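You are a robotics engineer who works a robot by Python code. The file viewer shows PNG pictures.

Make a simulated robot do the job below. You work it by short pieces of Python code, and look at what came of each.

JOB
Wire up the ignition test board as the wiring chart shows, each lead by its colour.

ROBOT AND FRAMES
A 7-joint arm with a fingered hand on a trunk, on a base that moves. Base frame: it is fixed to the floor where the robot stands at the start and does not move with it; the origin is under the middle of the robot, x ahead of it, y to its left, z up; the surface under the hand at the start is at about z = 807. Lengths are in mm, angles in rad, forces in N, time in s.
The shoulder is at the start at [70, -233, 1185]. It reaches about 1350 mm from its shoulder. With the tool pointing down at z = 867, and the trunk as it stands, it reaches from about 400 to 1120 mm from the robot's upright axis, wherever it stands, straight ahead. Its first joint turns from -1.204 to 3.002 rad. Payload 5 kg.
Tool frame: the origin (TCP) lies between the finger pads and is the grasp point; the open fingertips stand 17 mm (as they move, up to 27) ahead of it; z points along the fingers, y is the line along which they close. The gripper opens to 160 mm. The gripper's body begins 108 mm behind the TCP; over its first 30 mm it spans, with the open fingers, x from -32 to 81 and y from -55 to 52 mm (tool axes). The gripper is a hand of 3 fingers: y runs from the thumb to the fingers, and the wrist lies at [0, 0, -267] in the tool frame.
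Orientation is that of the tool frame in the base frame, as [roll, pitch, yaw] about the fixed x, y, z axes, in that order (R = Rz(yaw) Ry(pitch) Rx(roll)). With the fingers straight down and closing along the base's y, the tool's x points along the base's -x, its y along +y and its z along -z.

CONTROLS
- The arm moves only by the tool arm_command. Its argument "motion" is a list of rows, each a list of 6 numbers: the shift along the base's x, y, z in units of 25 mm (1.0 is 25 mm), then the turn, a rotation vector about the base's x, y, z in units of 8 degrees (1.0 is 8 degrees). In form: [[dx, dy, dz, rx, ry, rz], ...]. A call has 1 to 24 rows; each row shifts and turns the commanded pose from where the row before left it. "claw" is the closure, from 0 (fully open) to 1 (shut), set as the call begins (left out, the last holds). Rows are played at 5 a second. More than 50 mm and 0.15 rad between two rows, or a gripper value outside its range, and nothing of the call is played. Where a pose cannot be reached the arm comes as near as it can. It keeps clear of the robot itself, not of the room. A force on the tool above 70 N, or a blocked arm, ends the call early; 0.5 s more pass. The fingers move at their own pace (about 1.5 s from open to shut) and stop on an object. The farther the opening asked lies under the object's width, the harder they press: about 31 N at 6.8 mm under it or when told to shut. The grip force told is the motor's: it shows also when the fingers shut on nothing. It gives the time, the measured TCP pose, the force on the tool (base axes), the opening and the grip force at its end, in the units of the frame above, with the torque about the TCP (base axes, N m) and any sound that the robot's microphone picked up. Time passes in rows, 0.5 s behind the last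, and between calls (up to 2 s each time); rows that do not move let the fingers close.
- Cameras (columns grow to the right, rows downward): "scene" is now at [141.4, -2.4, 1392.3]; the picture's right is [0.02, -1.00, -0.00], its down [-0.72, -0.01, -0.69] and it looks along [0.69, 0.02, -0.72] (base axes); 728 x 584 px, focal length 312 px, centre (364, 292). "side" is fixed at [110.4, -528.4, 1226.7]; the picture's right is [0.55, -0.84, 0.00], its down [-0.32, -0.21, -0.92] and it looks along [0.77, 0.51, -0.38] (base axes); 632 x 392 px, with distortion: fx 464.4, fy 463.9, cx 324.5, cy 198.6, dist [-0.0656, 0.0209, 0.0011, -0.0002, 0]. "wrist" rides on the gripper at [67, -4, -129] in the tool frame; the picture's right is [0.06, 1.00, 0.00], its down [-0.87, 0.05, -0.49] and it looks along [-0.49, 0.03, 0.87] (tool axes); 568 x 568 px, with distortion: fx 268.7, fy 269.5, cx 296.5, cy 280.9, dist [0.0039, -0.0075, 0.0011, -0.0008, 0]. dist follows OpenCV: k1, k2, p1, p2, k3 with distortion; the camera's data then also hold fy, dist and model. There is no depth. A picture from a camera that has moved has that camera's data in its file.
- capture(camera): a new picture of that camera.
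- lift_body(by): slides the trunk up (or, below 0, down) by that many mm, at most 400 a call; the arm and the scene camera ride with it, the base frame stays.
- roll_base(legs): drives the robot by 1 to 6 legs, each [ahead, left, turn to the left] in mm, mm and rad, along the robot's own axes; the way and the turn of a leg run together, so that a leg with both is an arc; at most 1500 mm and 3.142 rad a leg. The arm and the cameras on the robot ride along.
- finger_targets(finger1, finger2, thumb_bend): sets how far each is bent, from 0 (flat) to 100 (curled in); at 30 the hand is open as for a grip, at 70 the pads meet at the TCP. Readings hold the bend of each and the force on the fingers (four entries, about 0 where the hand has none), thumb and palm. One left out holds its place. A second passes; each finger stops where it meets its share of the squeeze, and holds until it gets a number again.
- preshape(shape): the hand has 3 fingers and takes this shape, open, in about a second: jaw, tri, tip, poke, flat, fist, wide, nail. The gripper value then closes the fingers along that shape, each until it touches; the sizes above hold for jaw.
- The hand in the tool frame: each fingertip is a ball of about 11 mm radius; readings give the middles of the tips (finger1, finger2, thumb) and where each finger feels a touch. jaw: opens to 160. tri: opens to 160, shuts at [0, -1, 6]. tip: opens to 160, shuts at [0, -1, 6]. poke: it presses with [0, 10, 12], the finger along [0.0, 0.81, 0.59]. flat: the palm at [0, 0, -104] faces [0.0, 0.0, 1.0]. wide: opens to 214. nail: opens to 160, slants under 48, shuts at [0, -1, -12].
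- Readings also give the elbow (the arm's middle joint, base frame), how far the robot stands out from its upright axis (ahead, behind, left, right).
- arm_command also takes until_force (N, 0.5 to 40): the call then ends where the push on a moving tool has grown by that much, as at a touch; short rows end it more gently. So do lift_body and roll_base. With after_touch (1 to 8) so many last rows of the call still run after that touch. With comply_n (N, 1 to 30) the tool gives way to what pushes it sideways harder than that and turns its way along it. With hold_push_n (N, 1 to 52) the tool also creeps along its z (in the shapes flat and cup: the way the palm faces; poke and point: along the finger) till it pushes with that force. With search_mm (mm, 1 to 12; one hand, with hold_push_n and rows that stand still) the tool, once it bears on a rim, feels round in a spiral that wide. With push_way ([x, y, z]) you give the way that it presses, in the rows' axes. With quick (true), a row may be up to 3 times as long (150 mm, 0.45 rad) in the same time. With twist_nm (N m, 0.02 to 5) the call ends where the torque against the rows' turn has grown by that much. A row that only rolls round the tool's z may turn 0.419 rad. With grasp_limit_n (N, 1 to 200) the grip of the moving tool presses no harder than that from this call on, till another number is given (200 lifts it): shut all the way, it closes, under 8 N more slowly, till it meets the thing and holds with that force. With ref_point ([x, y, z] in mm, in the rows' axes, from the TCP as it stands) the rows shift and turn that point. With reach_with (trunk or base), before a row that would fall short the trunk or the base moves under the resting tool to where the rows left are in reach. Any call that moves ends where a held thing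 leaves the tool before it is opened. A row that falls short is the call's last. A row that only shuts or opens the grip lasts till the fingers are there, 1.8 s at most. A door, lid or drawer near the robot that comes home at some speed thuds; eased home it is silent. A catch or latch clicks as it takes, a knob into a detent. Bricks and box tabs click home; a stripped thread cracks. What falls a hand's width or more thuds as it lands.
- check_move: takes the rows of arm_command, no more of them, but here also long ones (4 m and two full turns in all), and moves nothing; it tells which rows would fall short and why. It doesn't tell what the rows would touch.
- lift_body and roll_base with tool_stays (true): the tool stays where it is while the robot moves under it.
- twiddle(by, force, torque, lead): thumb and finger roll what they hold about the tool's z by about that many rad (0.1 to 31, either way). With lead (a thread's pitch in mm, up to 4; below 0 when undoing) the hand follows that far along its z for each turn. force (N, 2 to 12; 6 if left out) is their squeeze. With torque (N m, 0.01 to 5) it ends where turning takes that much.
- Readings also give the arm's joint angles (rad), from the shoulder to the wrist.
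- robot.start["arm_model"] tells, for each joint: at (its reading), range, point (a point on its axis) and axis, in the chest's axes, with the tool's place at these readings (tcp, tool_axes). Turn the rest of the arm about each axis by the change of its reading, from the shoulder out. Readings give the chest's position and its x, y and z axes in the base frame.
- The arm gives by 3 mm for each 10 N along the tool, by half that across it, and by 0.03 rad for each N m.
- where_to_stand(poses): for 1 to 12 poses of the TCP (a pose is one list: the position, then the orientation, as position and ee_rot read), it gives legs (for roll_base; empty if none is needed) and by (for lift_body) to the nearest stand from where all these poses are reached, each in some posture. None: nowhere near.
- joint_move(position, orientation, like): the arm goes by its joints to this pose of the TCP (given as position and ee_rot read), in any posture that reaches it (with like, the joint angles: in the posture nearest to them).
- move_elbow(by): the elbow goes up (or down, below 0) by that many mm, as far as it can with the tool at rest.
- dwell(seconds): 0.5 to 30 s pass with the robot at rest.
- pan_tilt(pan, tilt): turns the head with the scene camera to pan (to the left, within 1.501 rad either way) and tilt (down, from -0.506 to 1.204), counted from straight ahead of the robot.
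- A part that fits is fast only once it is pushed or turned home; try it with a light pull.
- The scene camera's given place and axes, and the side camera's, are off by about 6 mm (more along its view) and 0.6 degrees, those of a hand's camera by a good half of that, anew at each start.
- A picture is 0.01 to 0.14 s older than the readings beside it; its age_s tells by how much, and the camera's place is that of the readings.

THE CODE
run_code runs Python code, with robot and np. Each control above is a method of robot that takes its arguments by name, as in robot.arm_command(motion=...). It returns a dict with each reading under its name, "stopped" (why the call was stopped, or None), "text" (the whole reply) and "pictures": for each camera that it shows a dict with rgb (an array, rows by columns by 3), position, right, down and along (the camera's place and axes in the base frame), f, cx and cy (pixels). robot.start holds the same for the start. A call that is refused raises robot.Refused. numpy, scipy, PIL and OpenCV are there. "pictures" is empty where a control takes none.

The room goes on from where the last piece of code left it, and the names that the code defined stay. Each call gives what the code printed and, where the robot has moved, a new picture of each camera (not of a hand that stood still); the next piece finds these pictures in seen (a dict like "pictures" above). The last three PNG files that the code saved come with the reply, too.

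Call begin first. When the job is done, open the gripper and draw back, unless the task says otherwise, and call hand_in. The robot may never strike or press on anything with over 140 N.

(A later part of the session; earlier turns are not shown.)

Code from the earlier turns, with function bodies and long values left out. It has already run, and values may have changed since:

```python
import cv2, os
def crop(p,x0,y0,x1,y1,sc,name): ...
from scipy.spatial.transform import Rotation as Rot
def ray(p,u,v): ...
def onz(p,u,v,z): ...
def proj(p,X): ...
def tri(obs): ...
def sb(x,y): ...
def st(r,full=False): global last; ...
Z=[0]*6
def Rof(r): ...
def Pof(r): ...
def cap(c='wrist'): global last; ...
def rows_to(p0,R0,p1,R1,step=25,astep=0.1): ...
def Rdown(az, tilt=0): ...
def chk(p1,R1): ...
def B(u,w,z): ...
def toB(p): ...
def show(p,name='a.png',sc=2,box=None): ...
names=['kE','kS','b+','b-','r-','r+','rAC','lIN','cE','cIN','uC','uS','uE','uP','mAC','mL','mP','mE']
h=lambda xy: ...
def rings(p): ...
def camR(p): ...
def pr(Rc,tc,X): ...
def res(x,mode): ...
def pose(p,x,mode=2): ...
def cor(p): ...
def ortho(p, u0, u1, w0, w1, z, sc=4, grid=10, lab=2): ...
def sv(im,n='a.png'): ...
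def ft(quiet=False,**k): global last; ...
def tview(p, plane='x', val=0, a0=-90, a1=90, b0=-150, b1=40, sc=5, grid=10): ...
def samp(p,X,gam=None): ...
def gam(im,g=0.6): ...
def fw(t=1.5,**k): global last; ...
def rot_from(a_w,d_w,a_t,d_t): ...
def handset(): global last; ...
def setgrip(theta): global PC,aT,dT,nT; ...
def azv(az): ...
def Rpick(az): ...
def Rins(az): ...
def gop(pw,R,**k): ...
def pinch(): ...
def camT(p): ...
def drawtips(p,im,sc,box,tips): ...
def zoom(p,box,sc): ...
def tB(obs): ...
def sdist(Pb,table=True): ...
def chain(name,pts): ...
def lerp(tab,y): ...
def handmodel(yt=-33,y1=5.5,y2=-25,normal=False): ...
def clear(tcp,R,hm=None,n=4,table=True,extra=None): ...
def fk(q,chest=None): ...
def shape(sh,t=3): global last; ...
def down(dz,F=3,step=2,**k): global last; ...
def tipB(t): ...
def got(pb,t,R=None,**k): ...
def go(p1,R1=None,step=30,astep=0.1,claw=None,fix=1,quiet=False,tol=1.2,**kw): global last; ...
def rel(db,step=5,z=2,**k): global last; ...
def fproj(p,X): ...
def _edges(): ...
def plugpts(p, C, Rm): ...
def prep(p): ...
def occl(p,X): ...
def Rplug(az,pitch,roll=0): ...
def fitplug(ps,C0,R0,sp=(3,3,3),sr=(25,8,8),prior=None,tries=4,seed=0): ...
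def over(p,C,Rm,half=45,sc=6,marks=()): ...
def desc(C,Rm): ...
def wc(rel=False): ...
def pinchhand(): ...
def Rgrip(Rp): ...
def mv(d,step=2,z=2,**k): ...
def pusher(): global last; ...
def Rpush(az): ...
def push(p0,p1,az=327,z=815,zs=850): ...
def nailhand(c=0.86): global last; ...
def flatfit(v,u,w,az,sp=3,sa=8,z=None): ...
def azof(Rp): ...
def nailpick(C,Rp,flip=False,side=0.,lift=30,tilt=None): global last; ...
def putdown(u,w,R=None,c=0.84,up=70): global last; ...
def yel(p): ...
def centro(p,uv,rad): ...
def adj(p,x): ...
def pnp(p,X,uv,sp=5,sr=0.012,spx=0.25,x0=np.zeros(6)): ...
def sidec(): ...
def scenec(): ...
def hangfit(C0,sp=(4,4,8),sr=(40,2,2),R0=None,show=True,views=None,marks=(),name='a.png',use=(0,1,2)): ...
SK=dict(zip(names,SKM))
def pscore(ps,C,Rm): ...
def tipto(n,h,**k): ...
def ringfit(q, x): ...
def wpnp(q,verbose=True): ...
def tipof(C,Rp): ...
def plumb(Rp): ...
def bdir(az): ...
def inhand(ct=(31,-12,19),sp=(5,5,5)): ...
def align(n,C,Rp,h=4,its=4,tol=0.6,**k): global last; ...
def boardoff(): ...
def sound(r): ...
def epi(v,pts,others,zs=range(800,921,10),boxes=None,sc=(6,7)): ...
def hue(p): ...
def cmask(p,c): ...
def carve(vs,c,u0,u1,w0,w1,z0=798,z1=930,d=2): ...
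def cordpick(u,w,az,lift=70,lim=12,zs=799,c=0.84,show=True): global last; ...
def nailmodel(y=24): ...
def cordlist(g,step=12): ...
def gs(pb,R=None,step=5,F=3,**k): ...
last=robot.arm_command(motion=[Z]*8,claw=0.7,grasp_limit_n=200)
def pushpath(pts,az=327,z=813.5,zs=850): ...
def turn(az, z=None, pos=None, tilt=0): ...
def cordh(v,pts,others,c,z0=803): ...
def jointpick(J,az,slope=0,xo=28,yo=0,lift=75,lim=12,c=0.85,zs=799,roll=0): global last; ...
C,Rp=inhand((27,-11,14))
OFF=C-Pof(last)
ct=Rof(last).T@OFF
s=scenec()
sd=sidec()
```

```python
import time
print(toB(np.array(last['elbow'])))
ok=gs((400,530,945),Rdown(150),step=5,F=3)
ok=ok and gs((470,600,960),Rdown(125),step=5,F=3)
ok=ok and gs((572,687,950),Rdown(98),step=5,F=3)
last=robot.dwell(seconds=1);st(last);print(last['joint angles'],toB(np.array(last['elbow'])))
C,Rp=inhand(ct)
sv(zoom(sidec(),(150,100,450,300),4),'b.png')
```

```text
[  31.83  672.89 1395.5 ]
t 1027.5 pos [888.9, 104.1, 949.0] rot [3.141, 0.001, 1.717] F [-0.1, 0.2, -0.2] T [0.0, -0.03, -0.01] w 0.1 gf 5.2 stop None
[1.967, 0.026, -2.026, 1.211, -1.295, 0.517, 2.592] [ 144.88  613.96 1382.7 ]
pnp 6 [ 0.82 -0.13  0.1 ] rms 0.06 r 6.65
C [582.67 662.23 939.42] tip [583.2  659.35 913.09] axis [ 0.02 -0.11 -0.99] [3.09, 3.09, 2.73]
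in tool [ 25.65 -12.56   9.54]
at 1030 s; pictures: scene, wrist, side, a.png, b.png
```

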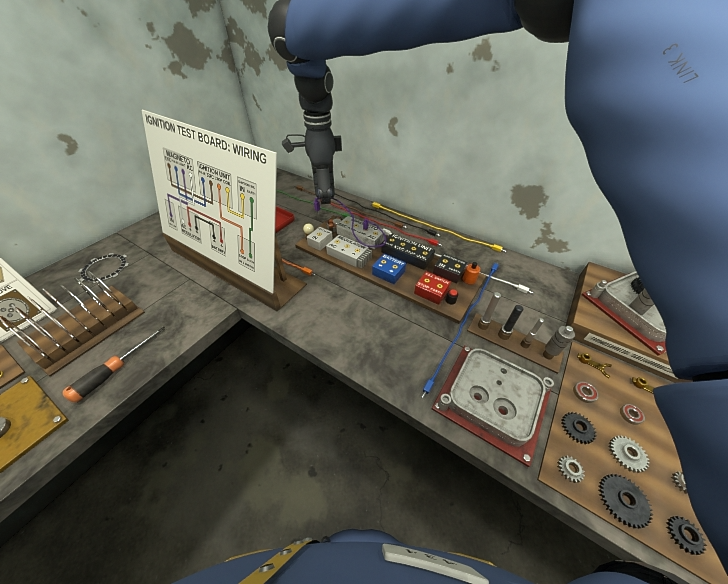

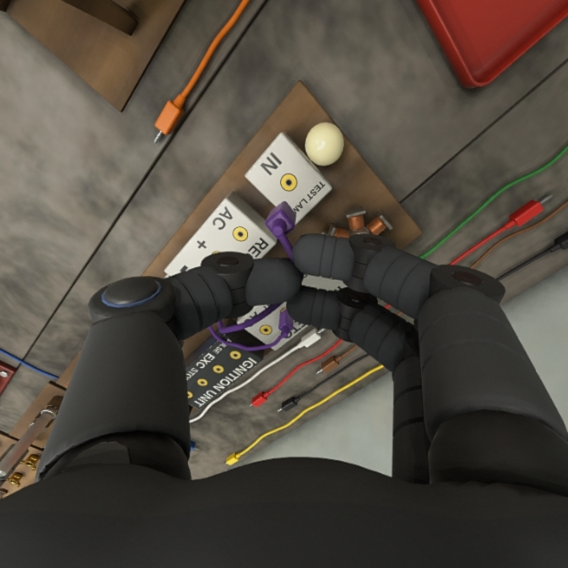

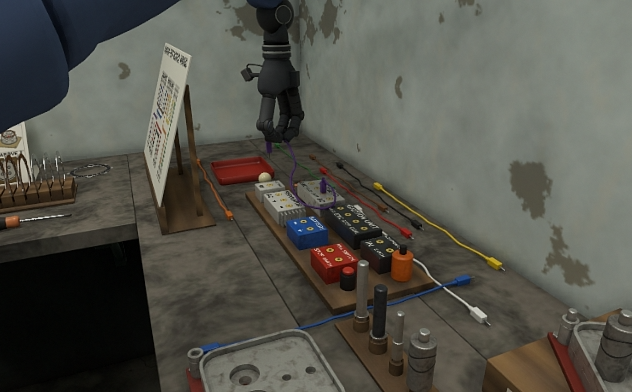

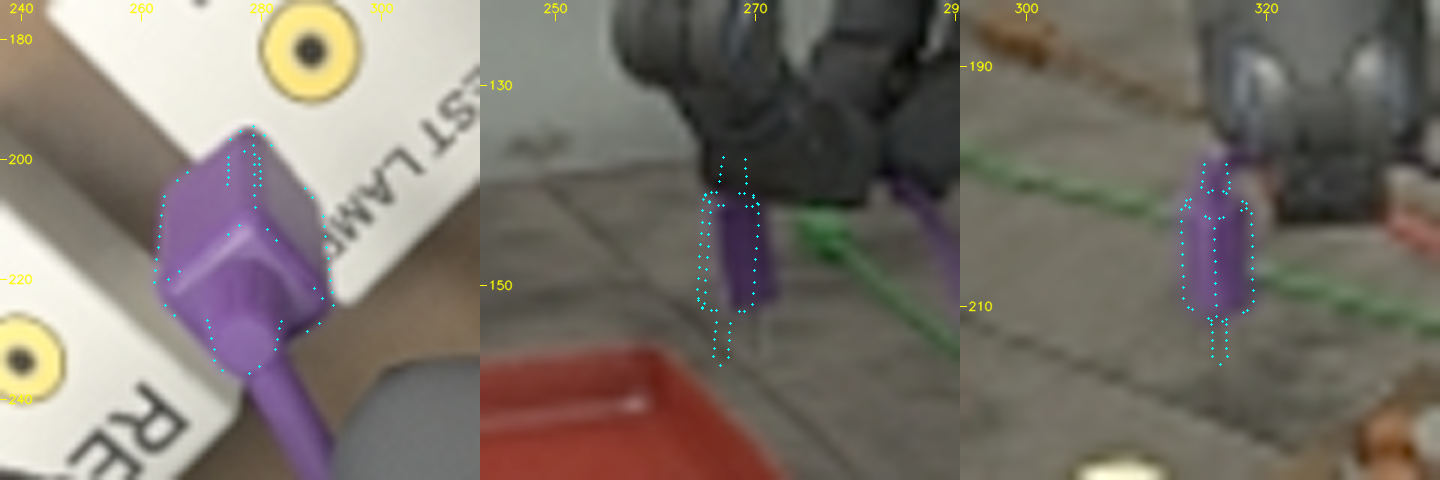

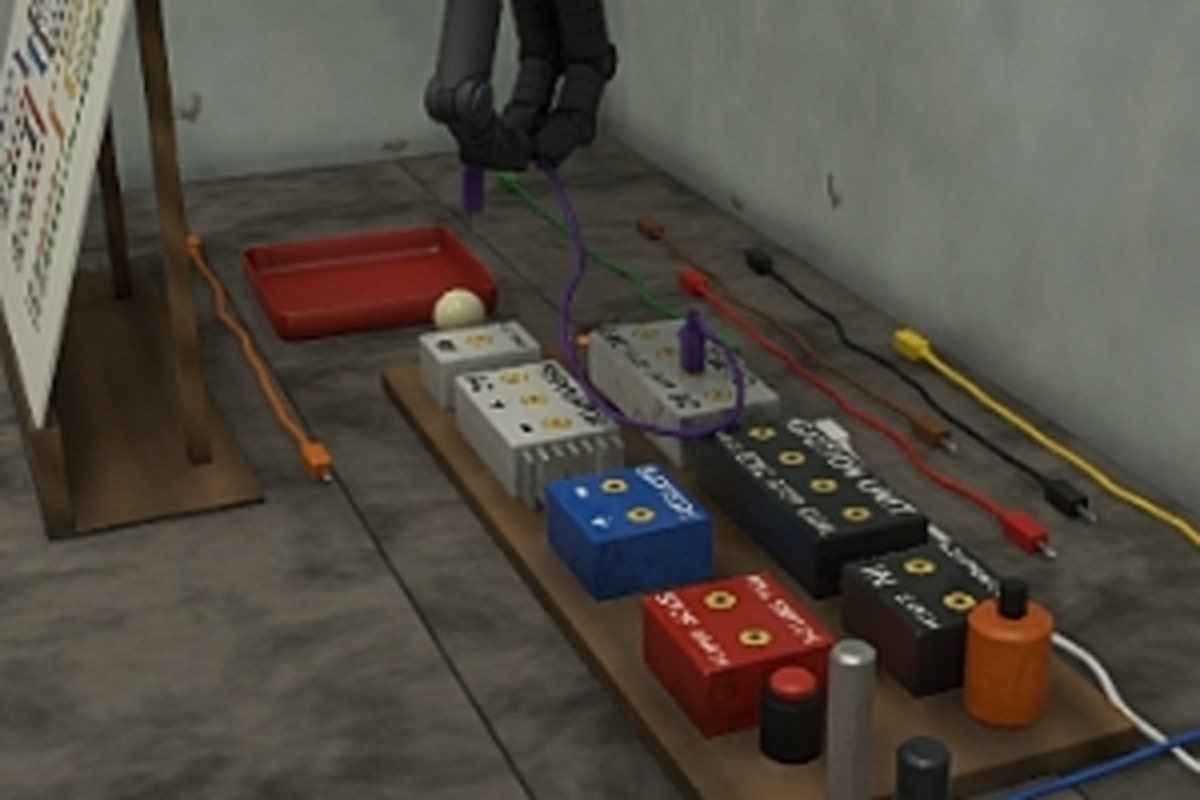

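```python
C,Rp,vs=hangfit(Pof(last)+Rof(last)@ct,R0=plumb(Rp),sp=(3,3,3),sr=(15,.7,.7),show=False)
OFF=C-Pof(last);print(Rof(last).T@OFF)
tipto('lIN',15,step=5,until_force=4);last=robot.dwell(seconds=1);st(last)
C,Rp,vs=hangfit(Pof(last)+OFF,R0=plumb(Rp),sp=(3,3,3),sr=(15,.7,.7),marks=[SK['lIN']])
print(Rof(last).T@(C-Pof(last)))
sv(zoom(sidec(),(150,100,450,300),4),'b.png')
```

```text
pnp 6 [ 0.86 -0.18  0.14] rms 0.06 r 6.63
C [582.54 664.6  938.96] tip [582.77 664.65 912.46] axis [ 0.01  0.   -1.  ] [3.7, 3.7, 3.7]
[ 23.99 -10.87  10.01]
t 1036.9 pos [889.0, 107.4, 898.1] rot [3.141, 0.001, 1.717] F [0.1, 0.4, -0.2] T [0.01, -0.01, 0.03] w 0.1 gf 5.0 stop None
pnp 5 [-0.24  0.41  0.23] rms 0.05 r 6.53
C [584.7  663.39 888.41] tip [585.09 662.99 861.92] axis [ 0.01 -0.01 -1.  ] [3.72, 3.72, 3.72]
[ 23.16 -10.93   9.66]
at 1039 s; pictures: scene, wrist, side, a.png, b.png
```

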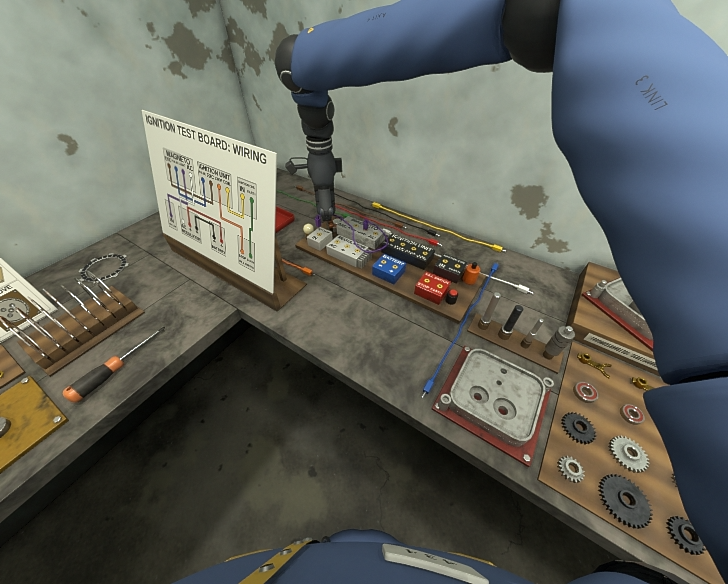

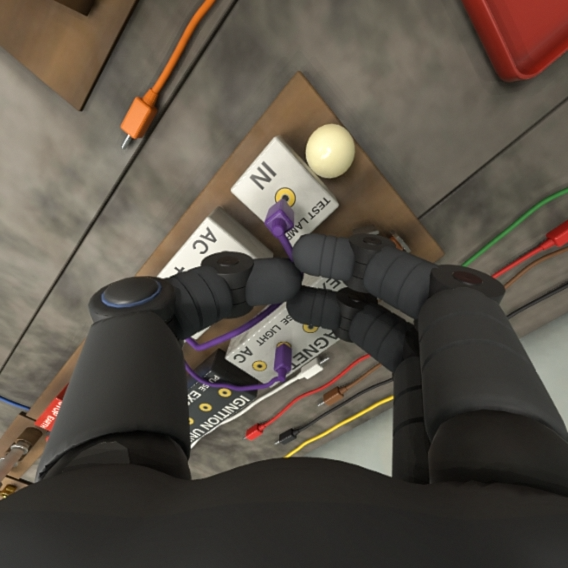

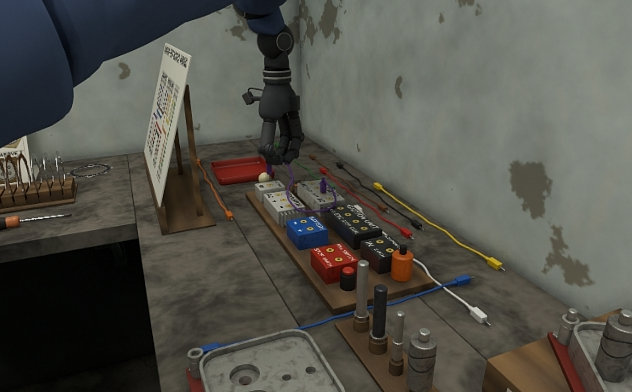

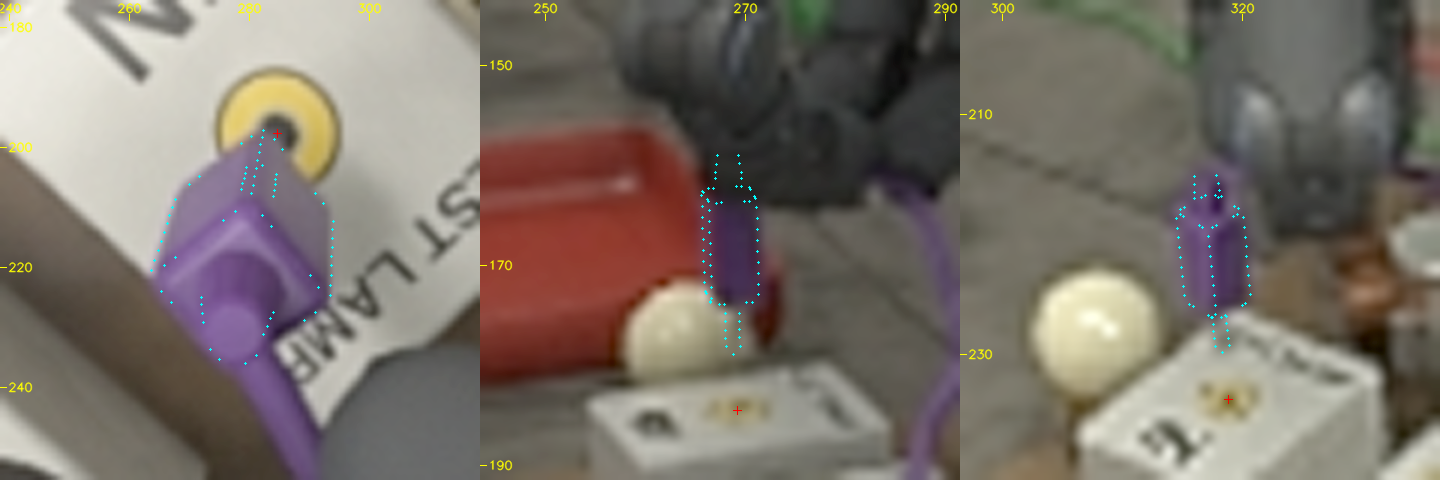

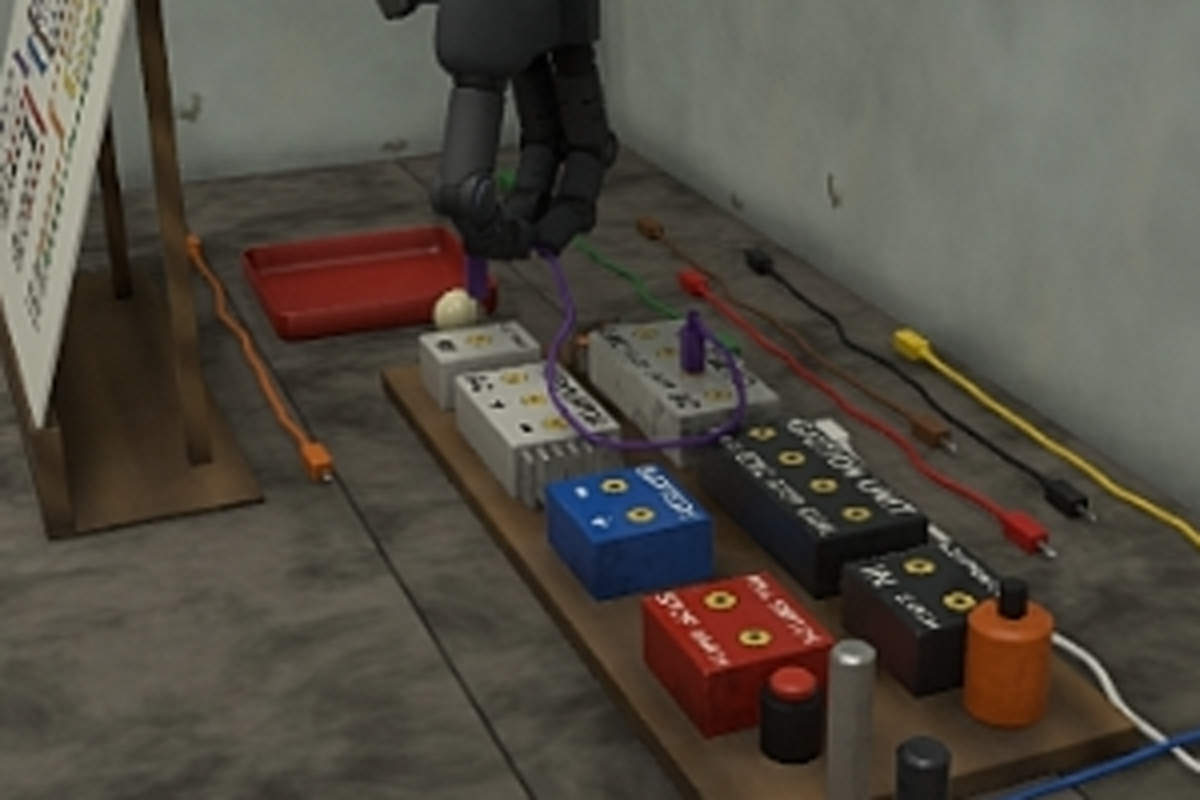

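```python
last=robot.arm_command(motion=[Z]*3,claw=1.0,grasp_limit_n=20)
C,Rp=align('lIN',C,Rp,h=5)
def sink(n,dz=4,steps=1,F=8,gain=.6):
    global last,C,Rp
    for k in range(steps):
        top=C-Rp[:,0]*22.5;d=(SK[n]-top)*gain;d[2]=0
        if np.linalg.norm(d)>2.5:d*=2.5/np.linalg.norm(d)
        d[2]=-dz
        last=robot.arm_command(motion=[[*map(float,d/2/25),0,0,0]]*2+[Z]*3,until_force=F);stp=last['stopped']
        f=np.array(last['force']);tip=C+Rp[:,0]*26.5
        C0=C+d*[1,1,0]*.5;C0[2]-=min(dz,max(0,tip[2]-SK[n][2]+1))
        print('TCP',toB(Pof(last)),'F',toB(f),stp)
        C,Rp,vs=hangfit(C0,R0=Rp,sp=(1.5,1.5,2.5),sr=(15,4,4),marks=[SK[n]],show=(k==steps-1))
        top=C-Rp[:,0]*22.5;tip=C+Rp[:,0]*26.5;print('   top err',toB(top-SK[n])[:2],'tip err',toB(tip-SK[n]))
        if stp or f[2]>F-2 or np.linalg.norm((top-SK[n])[:2])>6: 
            hangfit(C,R0=Rp,sp=(1.5,1.5,2.5),sr=(15,4,4),marks=[SK[n]]);break
sink('lIN',4,3)
```

```text
pnp 3 [-0.15  0.1  -0.37] rms 0.07 r 6.43
C [585.75 663.84 879.38] tip [586.04 663.36 852.88] axis [ 0.01 -0.02 -1.  ] [3.93, 3.93, 3.93]
  err [-0.06  0.2   5.18]
TCP [577.15 687.95 886.2 ] F [ 0.57  0.7  -0.3 ] None
pnp 3 [-0.61  0.38 -0.64] rms 0.04 r 6.55
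C [586.14 664.25 874.19] tip [585.7  664.81 847.7 ] axis [-0.02  0.02 -1.  ] [3.83, 3.83, 3.83]
   top err [0.7  0.15] tip err [-0.1   1.17  0.  ]
TCP [575.9  688.41 881.8 ] F [ 0.5  -0.33  0.2 ] None
pnp 3 [-0.41 -0.2  -0.51] rms 0.03 r 6.55
C [585.76 663.97 872.99] tip [585.53 663.72 846.5 ] axis [-0.01 -0.01 -1.  ] [4.17, 4.17, 4.17]
   top err [0.16 0.54] tip err [-0.28  0.08 -1.2 ]
TCP [575.78 684.91 878.6 ] F [ 0.39 -0.13 -0.3 ] None
pnp 4 [-0.3   0.63 -0.69] rms 0.10 r 6.57
C [585.57 663.05 872.5 ] tip [585.73 664.2  846.03] axis [ 0.01  0.04 -1.  ] [3.95, 3.95, 3.95]
   top err [-0.37 -1.57] tip err [-0.08  0.56 -1.67]
at 1047 s; pictures: scene, wrist, side, a.png
```

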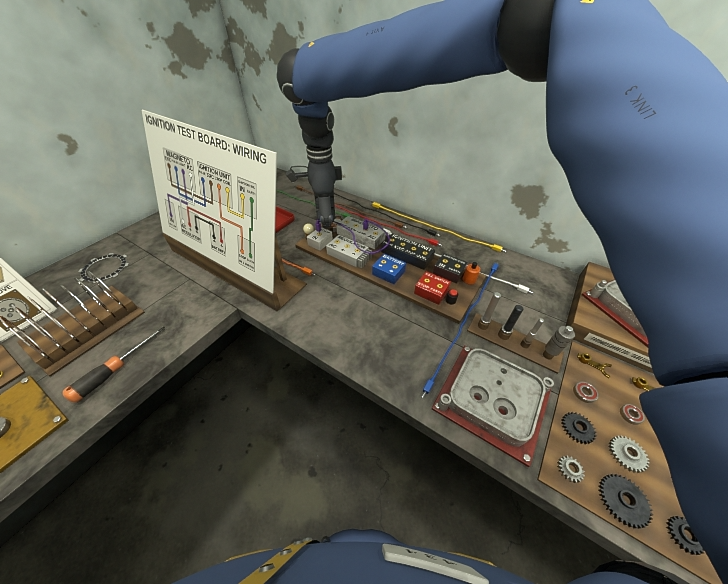

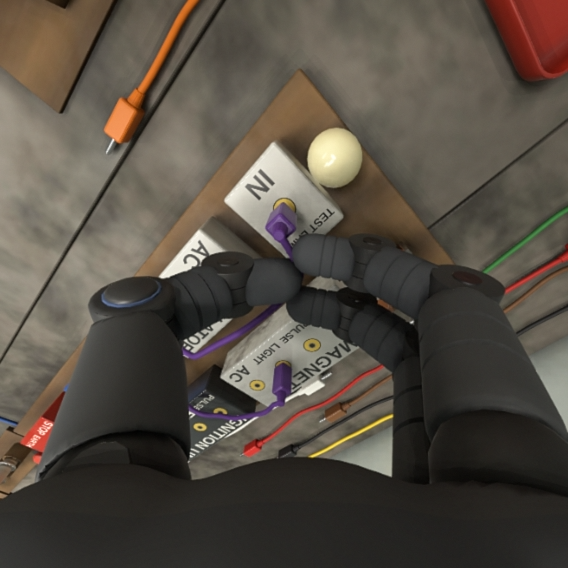

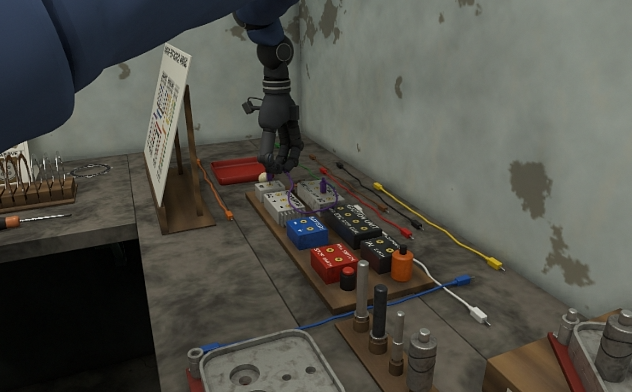

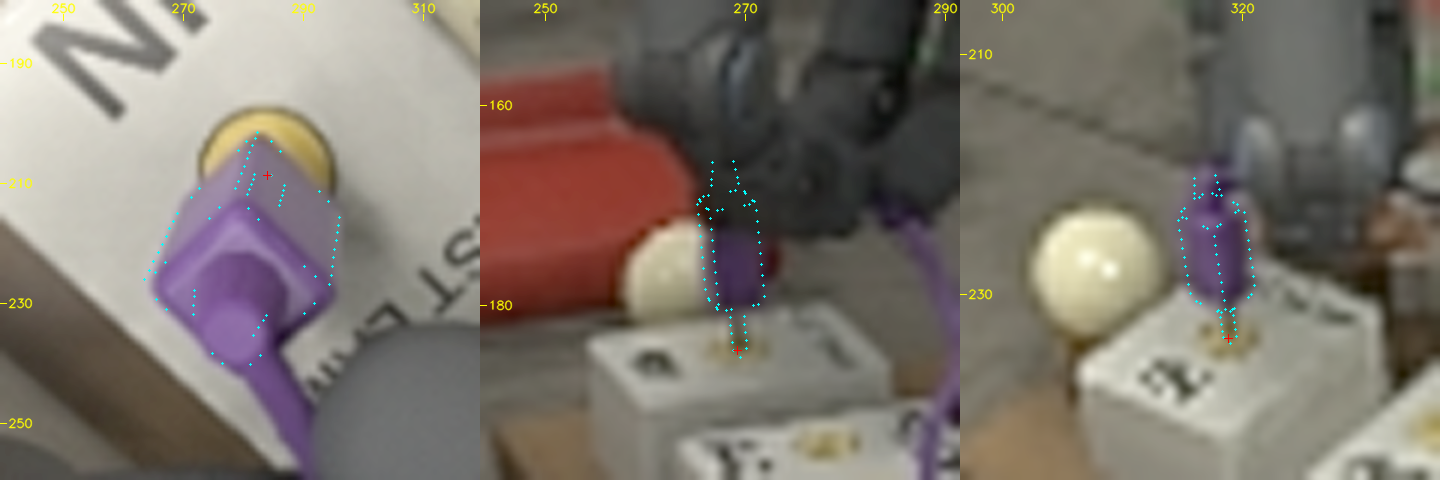

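```python
sink('lIN',4,5)
```

```text
TCP [575.55 688.04 874.3 ] F [-0.59  0.74  1.3 ] None
pnp 5 [0.19 0.04 0.05] rms 0.08 r 6.55
C [585.29 665.1  872.62] tip [586.01 664.08 846.15] axis [ 0.03 -0.04 -1.  ] [3.89, 3.89, 3.89]
   top err [-1.13  2.33] tip err [ 0.21  0.44 -1.55]
TCP [576.31 686.83 869.2 ] F [ 1.11 -0.13  0.8 ] None
pnp 5 [-0.08 -0.44  0.25] rms 0.10 r 6.55
C [584.42 664.98 871.11] tip [585.8  663.97 844.66] axis [ 0.05 -0.04 -1.  ] [3.23, 3.23, 3.23]
   top err [-2.56  2.2 ] tip err [-0.01  0.33 -3.04]
TCP [577.23 686.59 866.8 ] F [-0.17  0.11  2.7 ] None
pnp 4 [-0.1  -0.31 -0.01] rms 0.10 r 6.51
C [584.54 666.31 869.09] tip [586.23 663.15 842.83] axis [ 0.06 -0.12 -0.99] [3.25, 3.23, 3.2]
   top err [-2.7   5.36] tip err [ 0.42 -0.49 -4.87]
pnp 5 [-0.35 -0.32  0.15] rms 0.13 r 6.50
C [584.51 666.33 869.1 ] tip [586.23 663.14 842.85] axis [ 0.06 -0.12 -0.99] [3.26, 3.25, 3.21]
at 1051 s; pictures: scene, wrist, side, a.png
```

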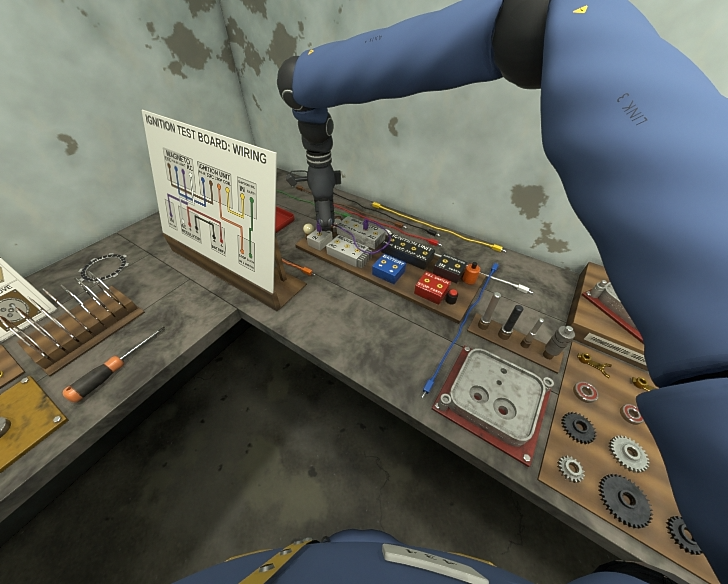

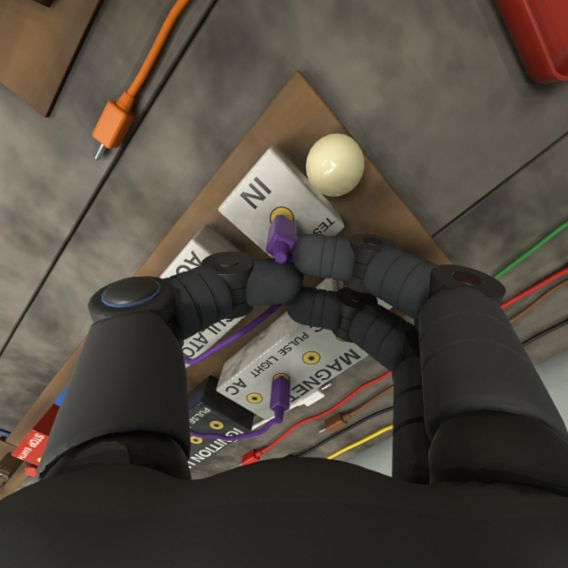

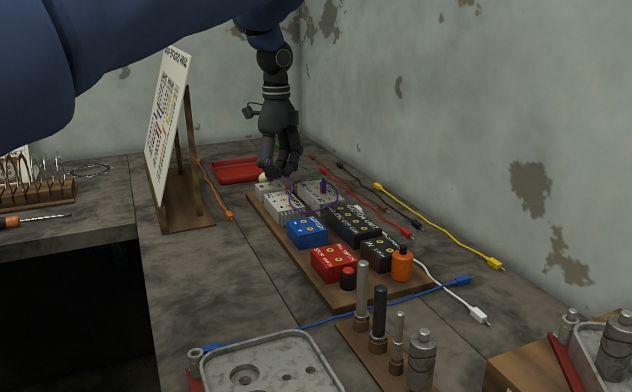

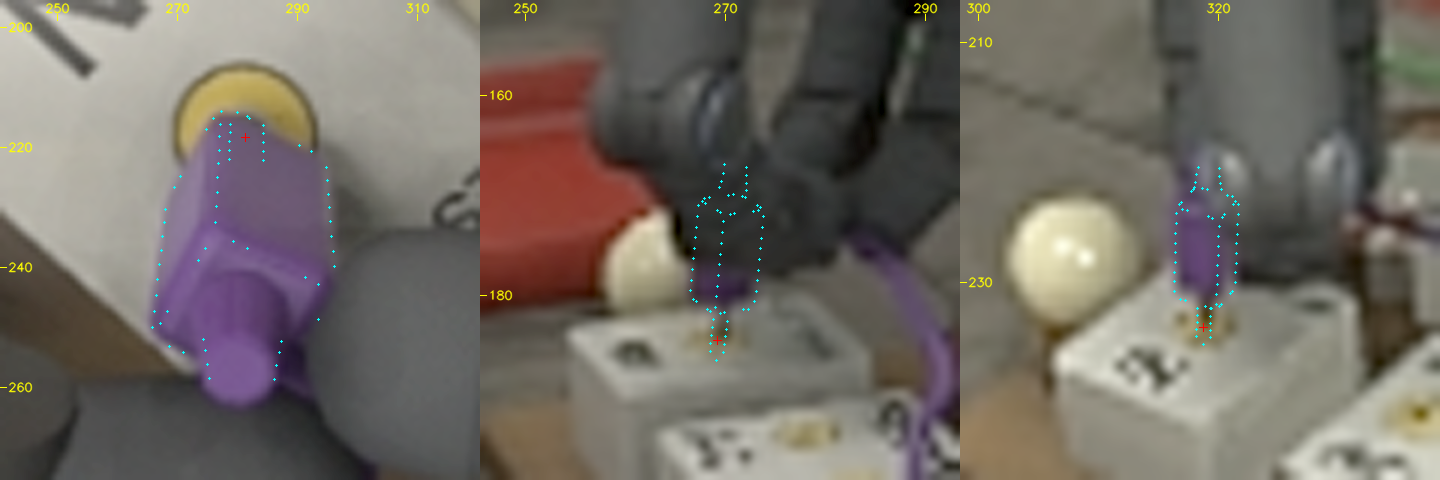

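```python
sink('lIN',1.5,1);sink('lIN',2.5,1)
```

```text
TCP [580.48 683.52 865.  ] F [-0.17  0.11  3.2 ] None
pnp 3 [-1.02 -0.14 -0.41] rms 0.04 r 6.52
C [585.11 665.38 869.73] tip [585.75 663.62 843.29] axis [ 0.02 -0.07 -1.  ] [3.11, 3.11, 3.1]
   top err [-1.24  3.24] tip err [-0.06 -0.02 -4.4 ]
TCP [579.7  681.41 862.1 ] F [-0.5  -0.03  2.9 ] None
pnp 5 [-0.08  0.44 -0.11] rms 0.14 r 6.43
C [585.48 664.22 868.85] tip [586.05 663.9  842.35] axis [ 0.02 -0.01 -1.  ] [2.92, 2.92, 2.92]
   top err [-0.81  0.86] tip err [ 0.24  0.26 -5.34]
at 1054 s; pictures: scene, wrist, side, a.png
```

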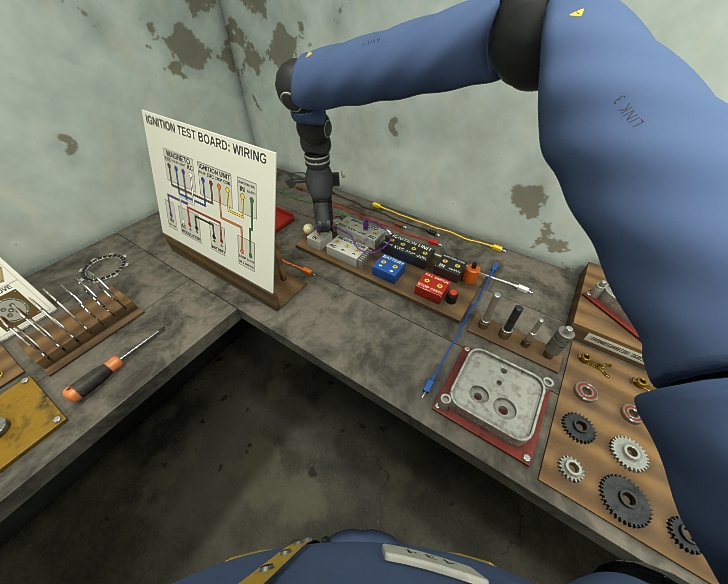

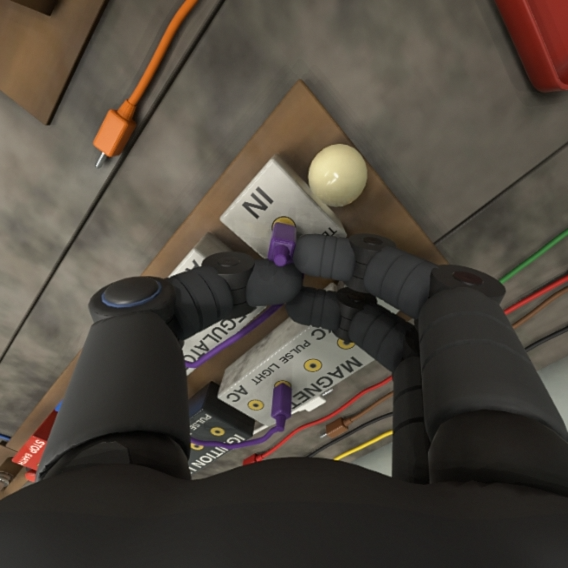

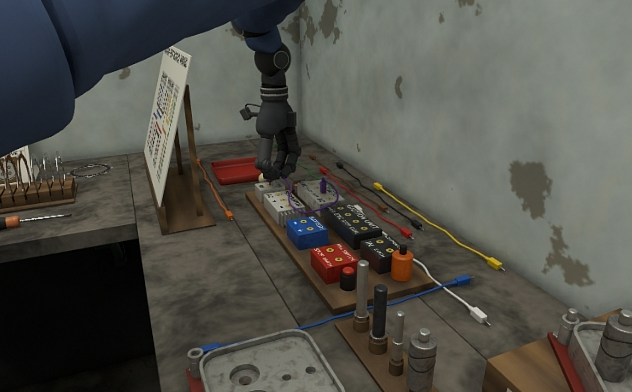

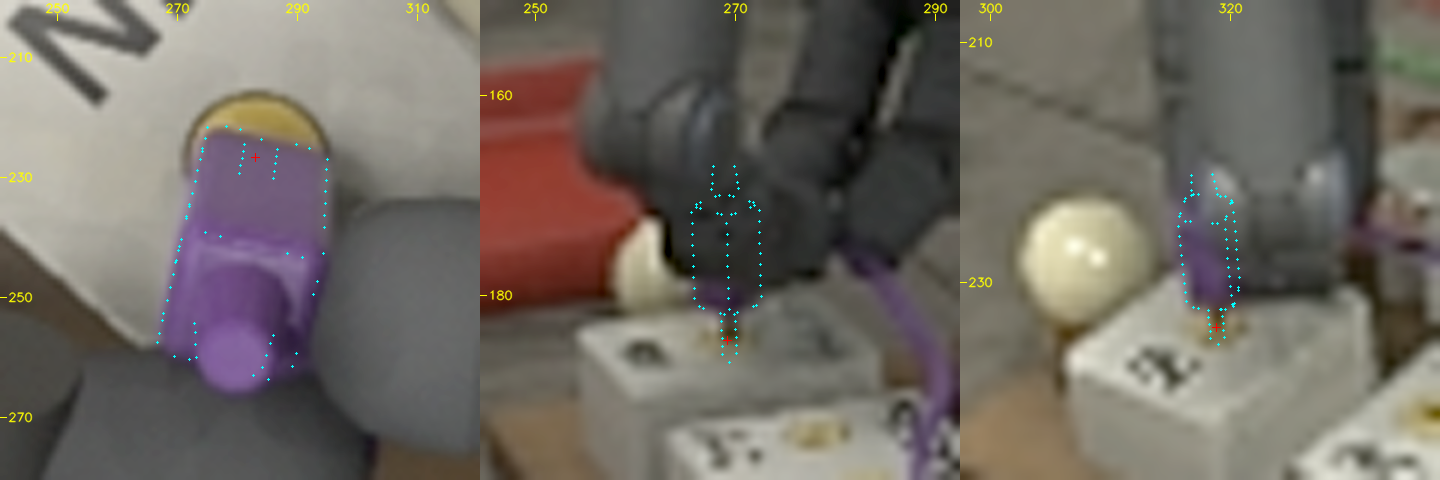

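```python
sink('lIN',2.5,3,F=9)
```

```text
TCP [580.84 681.5  861.1 ] F [-0.11 -0.17  3.5 ] None
pnp 4 [-0.42  0.07 -0.55] rms 0.06 r 6.43
C [585.96 663.8  868.39] tip [585.87 663.82 841.89] axis [-0.  0. -1.] [2.74, 2.74, 2.74]
   top err [0.23 0.14] tip err [ 0.06  0.18 -5.81]
TCP [581.71 680.46 859.  ] F [-0.49  1.27  5.8 ] None
pnp 4 [-0.59  0.48 -0.35] rms 0.07 r 6.45
C [585.91 663.84 867.06] tip [586.28 663.55 840.56] axis [ 0.01 -0.01 -1.  ] [2.64, 2.64, 2.64]
   top err [-0.22  0.44] tip err [ 0.47 -0.09 -7.14]
TCP [581.45 680.98 857.4 ] F [-0.29  0.66  6.  ] None
pnp 4 [-0.64  0.95 -0.12] rms 0.05 r 6.44
C [586.2  664.08 867.56] tip [586.48 663.31 841.07] axis [ 0.01 -0.03 -1.  ] [2.51, 2.51, 2.5]
   top err [0.16 1.09] tip err [ 0.67 -0.32 -6.63]
at 1057 s; pictures: scene, wrist, side, a.png
```

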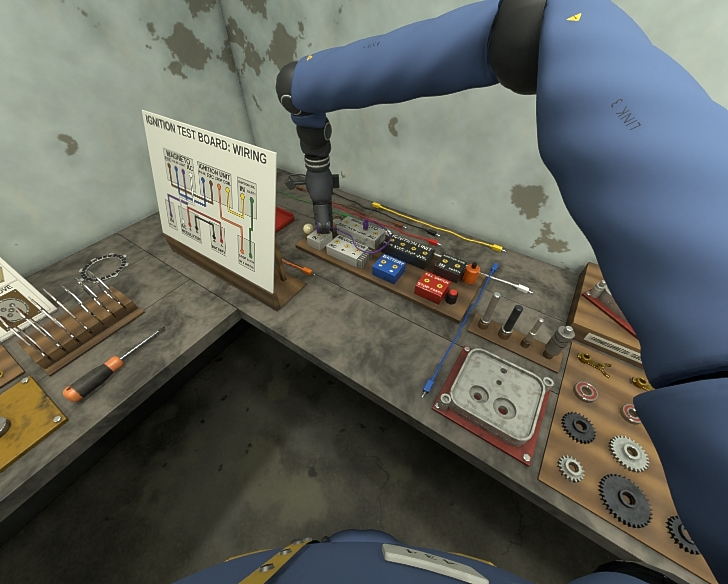

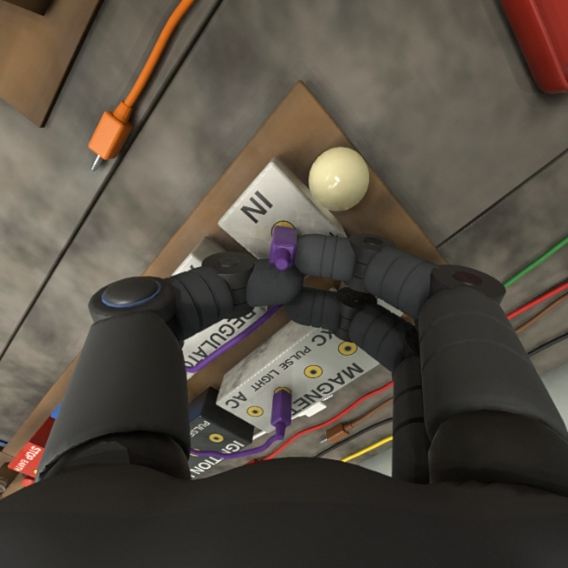

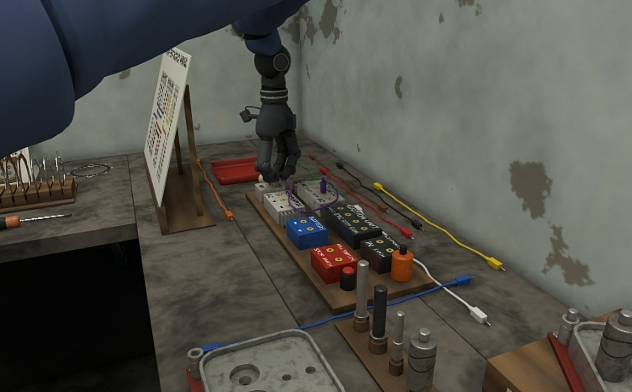

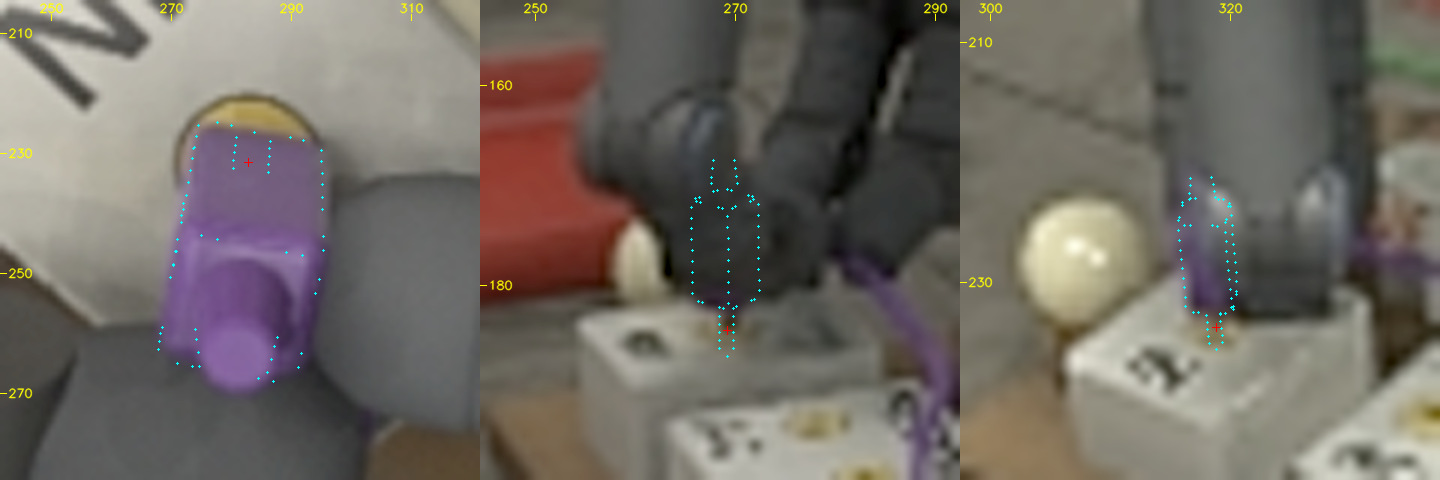

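```python
def letgo(c=0.7):
    global last
    d=-Rof(last)[:,0]*1.5+[0,0,4.5]
    last=robot.arm_command(motion=[[*map(float,d/2/25),0,0,0]]*2+[Z]*2);st(last)
    last=robot.arm_command(motion=[Z]*6,claw=c,grasp_limit_n=200);st(last);print(last['fingertips'],last['finger forces'])
def look(box=(150,100,450,300),sc=4,wbox=(140,140,430,430)):
    sv(zoom(sidec(),box,sc),'b.png');sv(gam(zoom(cap(),wbox,3),.7),'a.png')
print(clear(Pof(last)+[0,0,4],Rof(last),nailmodel(36),table=False))
letgo();look()
```

```text
[(12.5, 'lamp', 'f1_0'), (14.9, 'lampb', 'th0'), (17.6, 'reg', 'th0'), (23.3, 'mag', 'f2_0')]
t 1058.2 pos [886.7, 114.8, 859.1] rot [3.14, 0.002, 1.718] F [0.6, 0.4, 1.1] T [0.05, 0.02, -0.02] w 0.1 gf 8.9 stop None
t 1060.2 pos [886.8, 114.8, 858.7] rot [3.14, 0.002, 1.718] F [0.7, 0.4, 0.1] T [0.01, -0.03, 0.01] w 48.3 gf 0.1 stop None
[[14.5, 34.2, -11.3], [-14.3, 33.0, -12.2], [-0.2, -35.6, -12.3]] [0.1, 0.1, 0.1, 0.0, 0.0, 0.1]
at 1060 s; pictures: scene, wrist, side, b.png, a.png
```

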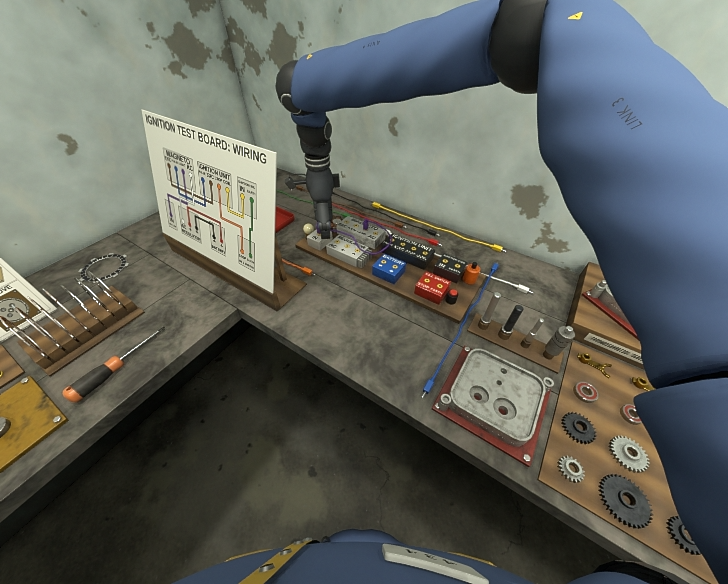

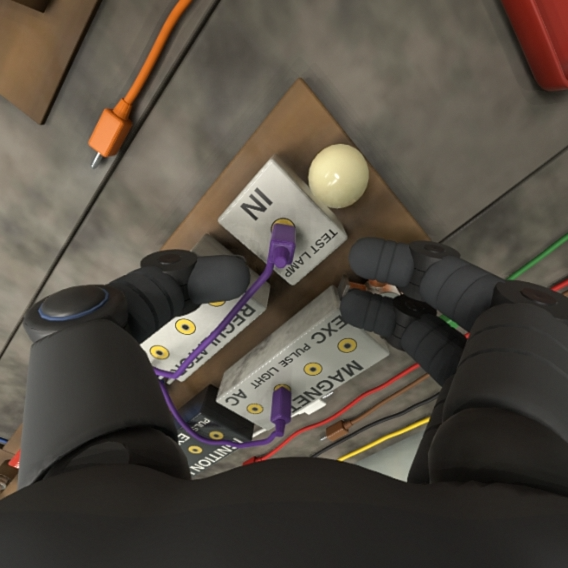

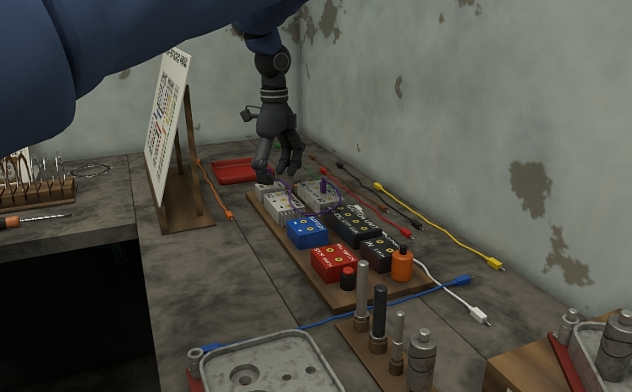

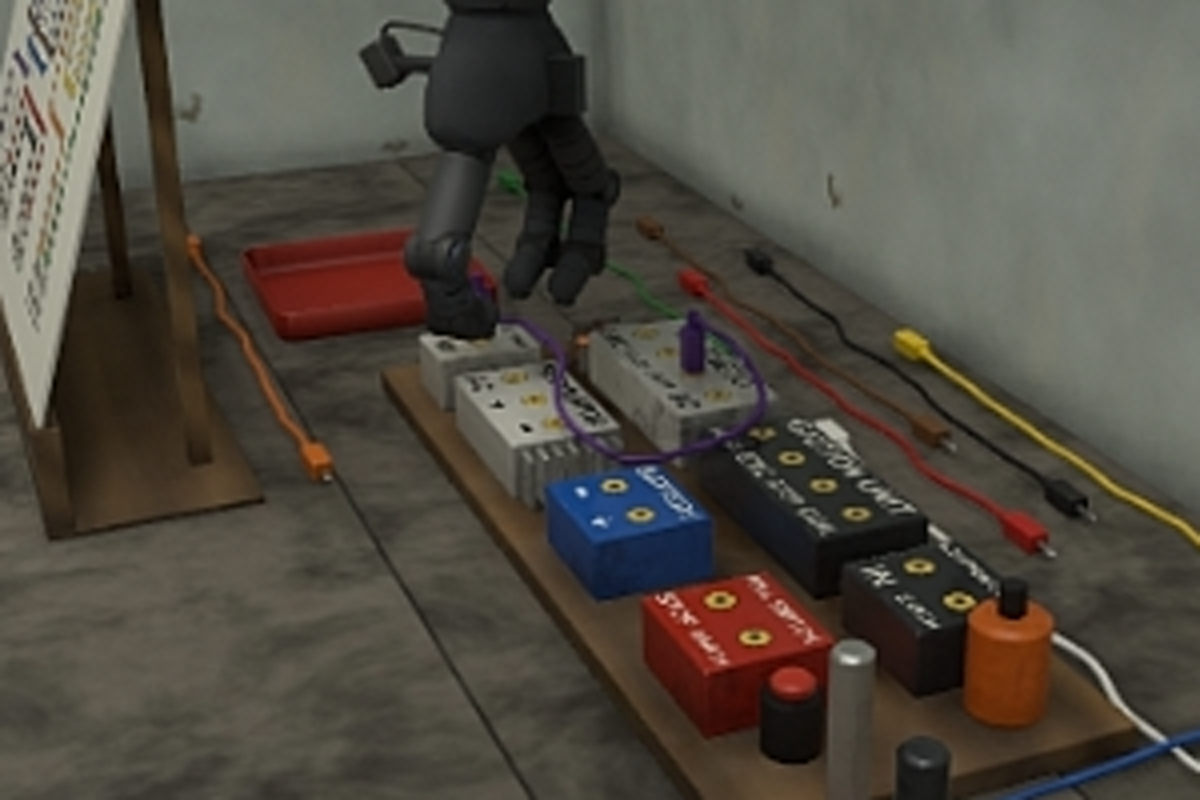

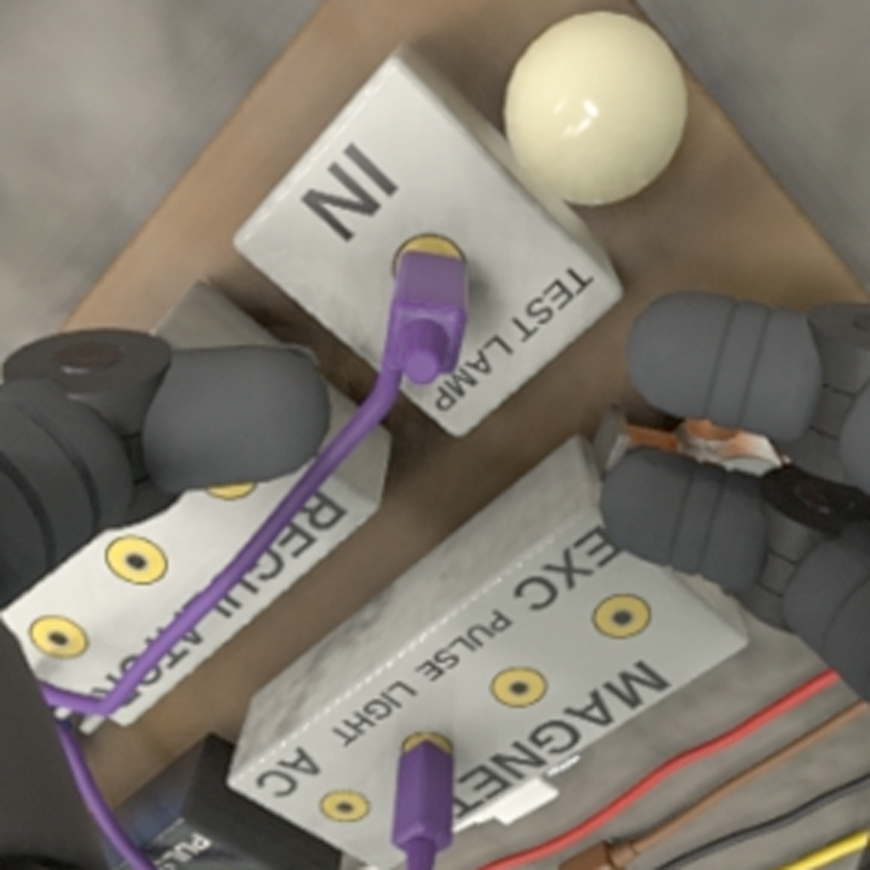

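```python
def riseoff(dy=-6,z=915):
    global last
    d=Rof(last)[:,1]*dy+[0,0,2]
    last=robot.arm_command(motion=[[*map(float,d/2/25),0,0,0]]*2,until_force=2)
    r=go(np.r_[Pof(last)[:2],z],step=5,fix=0,quiet=True,until_force=1.5);st(r)
def overplug(n,pt=(0,-8,0),z=897):
    global last
    last=robot.arm_command(motion=[Z]*6,claw=1.0,grasp_limit_n=20)
    R=Rof(last);az=np.degrees(np.arctan2(R[1,0],R[0,0]));R=Rdown(az)
    p=SK[n]-R@np.array(pt,float);p[2]=max(z+12,Pof(last)[2]);go(p,R,step=8,quiet=True,fix=0,until_force=3)
    p[2]=z;go(p,R,step=4,quiet=True,fix=0,until_force=3)
    try: off,q2=boardoff()
    except Exception as e: off=np.zeros(3);print('no pnp',e)
    off[2]=0;print('off',off)
    if np.linalg.norm(off)<3: p=p+off
    go(p,R,step=3,quiet=True,tol=.7,fix=2);print('err',toB(Pof(last)-p));return p
def press(n,F=22,zmin=870):
    global last
    while Pof(last)[2]>zmin:
        z=Pof(last)[2];dz=min(8,z-888) if z>890 else 2.5
        last=robot.arm_command(motion=[[0,0,-dz/2/25,0,0,0]]*2+[Z]*2,until_force=18)
        f=np.array(last['force']);print('  z %.1f'%Pof(last)[2],toB(f),last['stopped'] or '',last.get('sound') or '')
        if f[2]>F or last['stopped'] or np.linalg.norm(f[:2])>10: break
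riseoff()
C,Rp,vs=hangfit(C,R0=Rp,sp=(1.5,1.5,2.5),sr=(25,4,4),marks=[SK['lIN']])
p=overplug('lIN');look((220,120,340,210),8)
```

```text
t 1064.0 pos [880.2, 113.6, 914.6] rot [3.14, 0.002, 1.718] F [-0.7, -0.1, 0.0] T [0.01, -0.03, -0.01] w 48.4 gf 0.0 stop None
pnp 5 [-0.09  0.58 -0.42] rms 0.08 r 6.63
C [585.52 663.77 867.75] tip [585.66 663.11 841.26] axis [ 0.01 -0.03 -1.  ] [4.02, 4.02, 4.02]
pnp 5 [-2.1   1.09  0.31] rms 0.21 r 6.76
off [0.23 2.35 0.  ]
err [-0.43  0.31  0.3 ]
at 1074 s; pictures: scene, wrist, side, b.png, a.png
```

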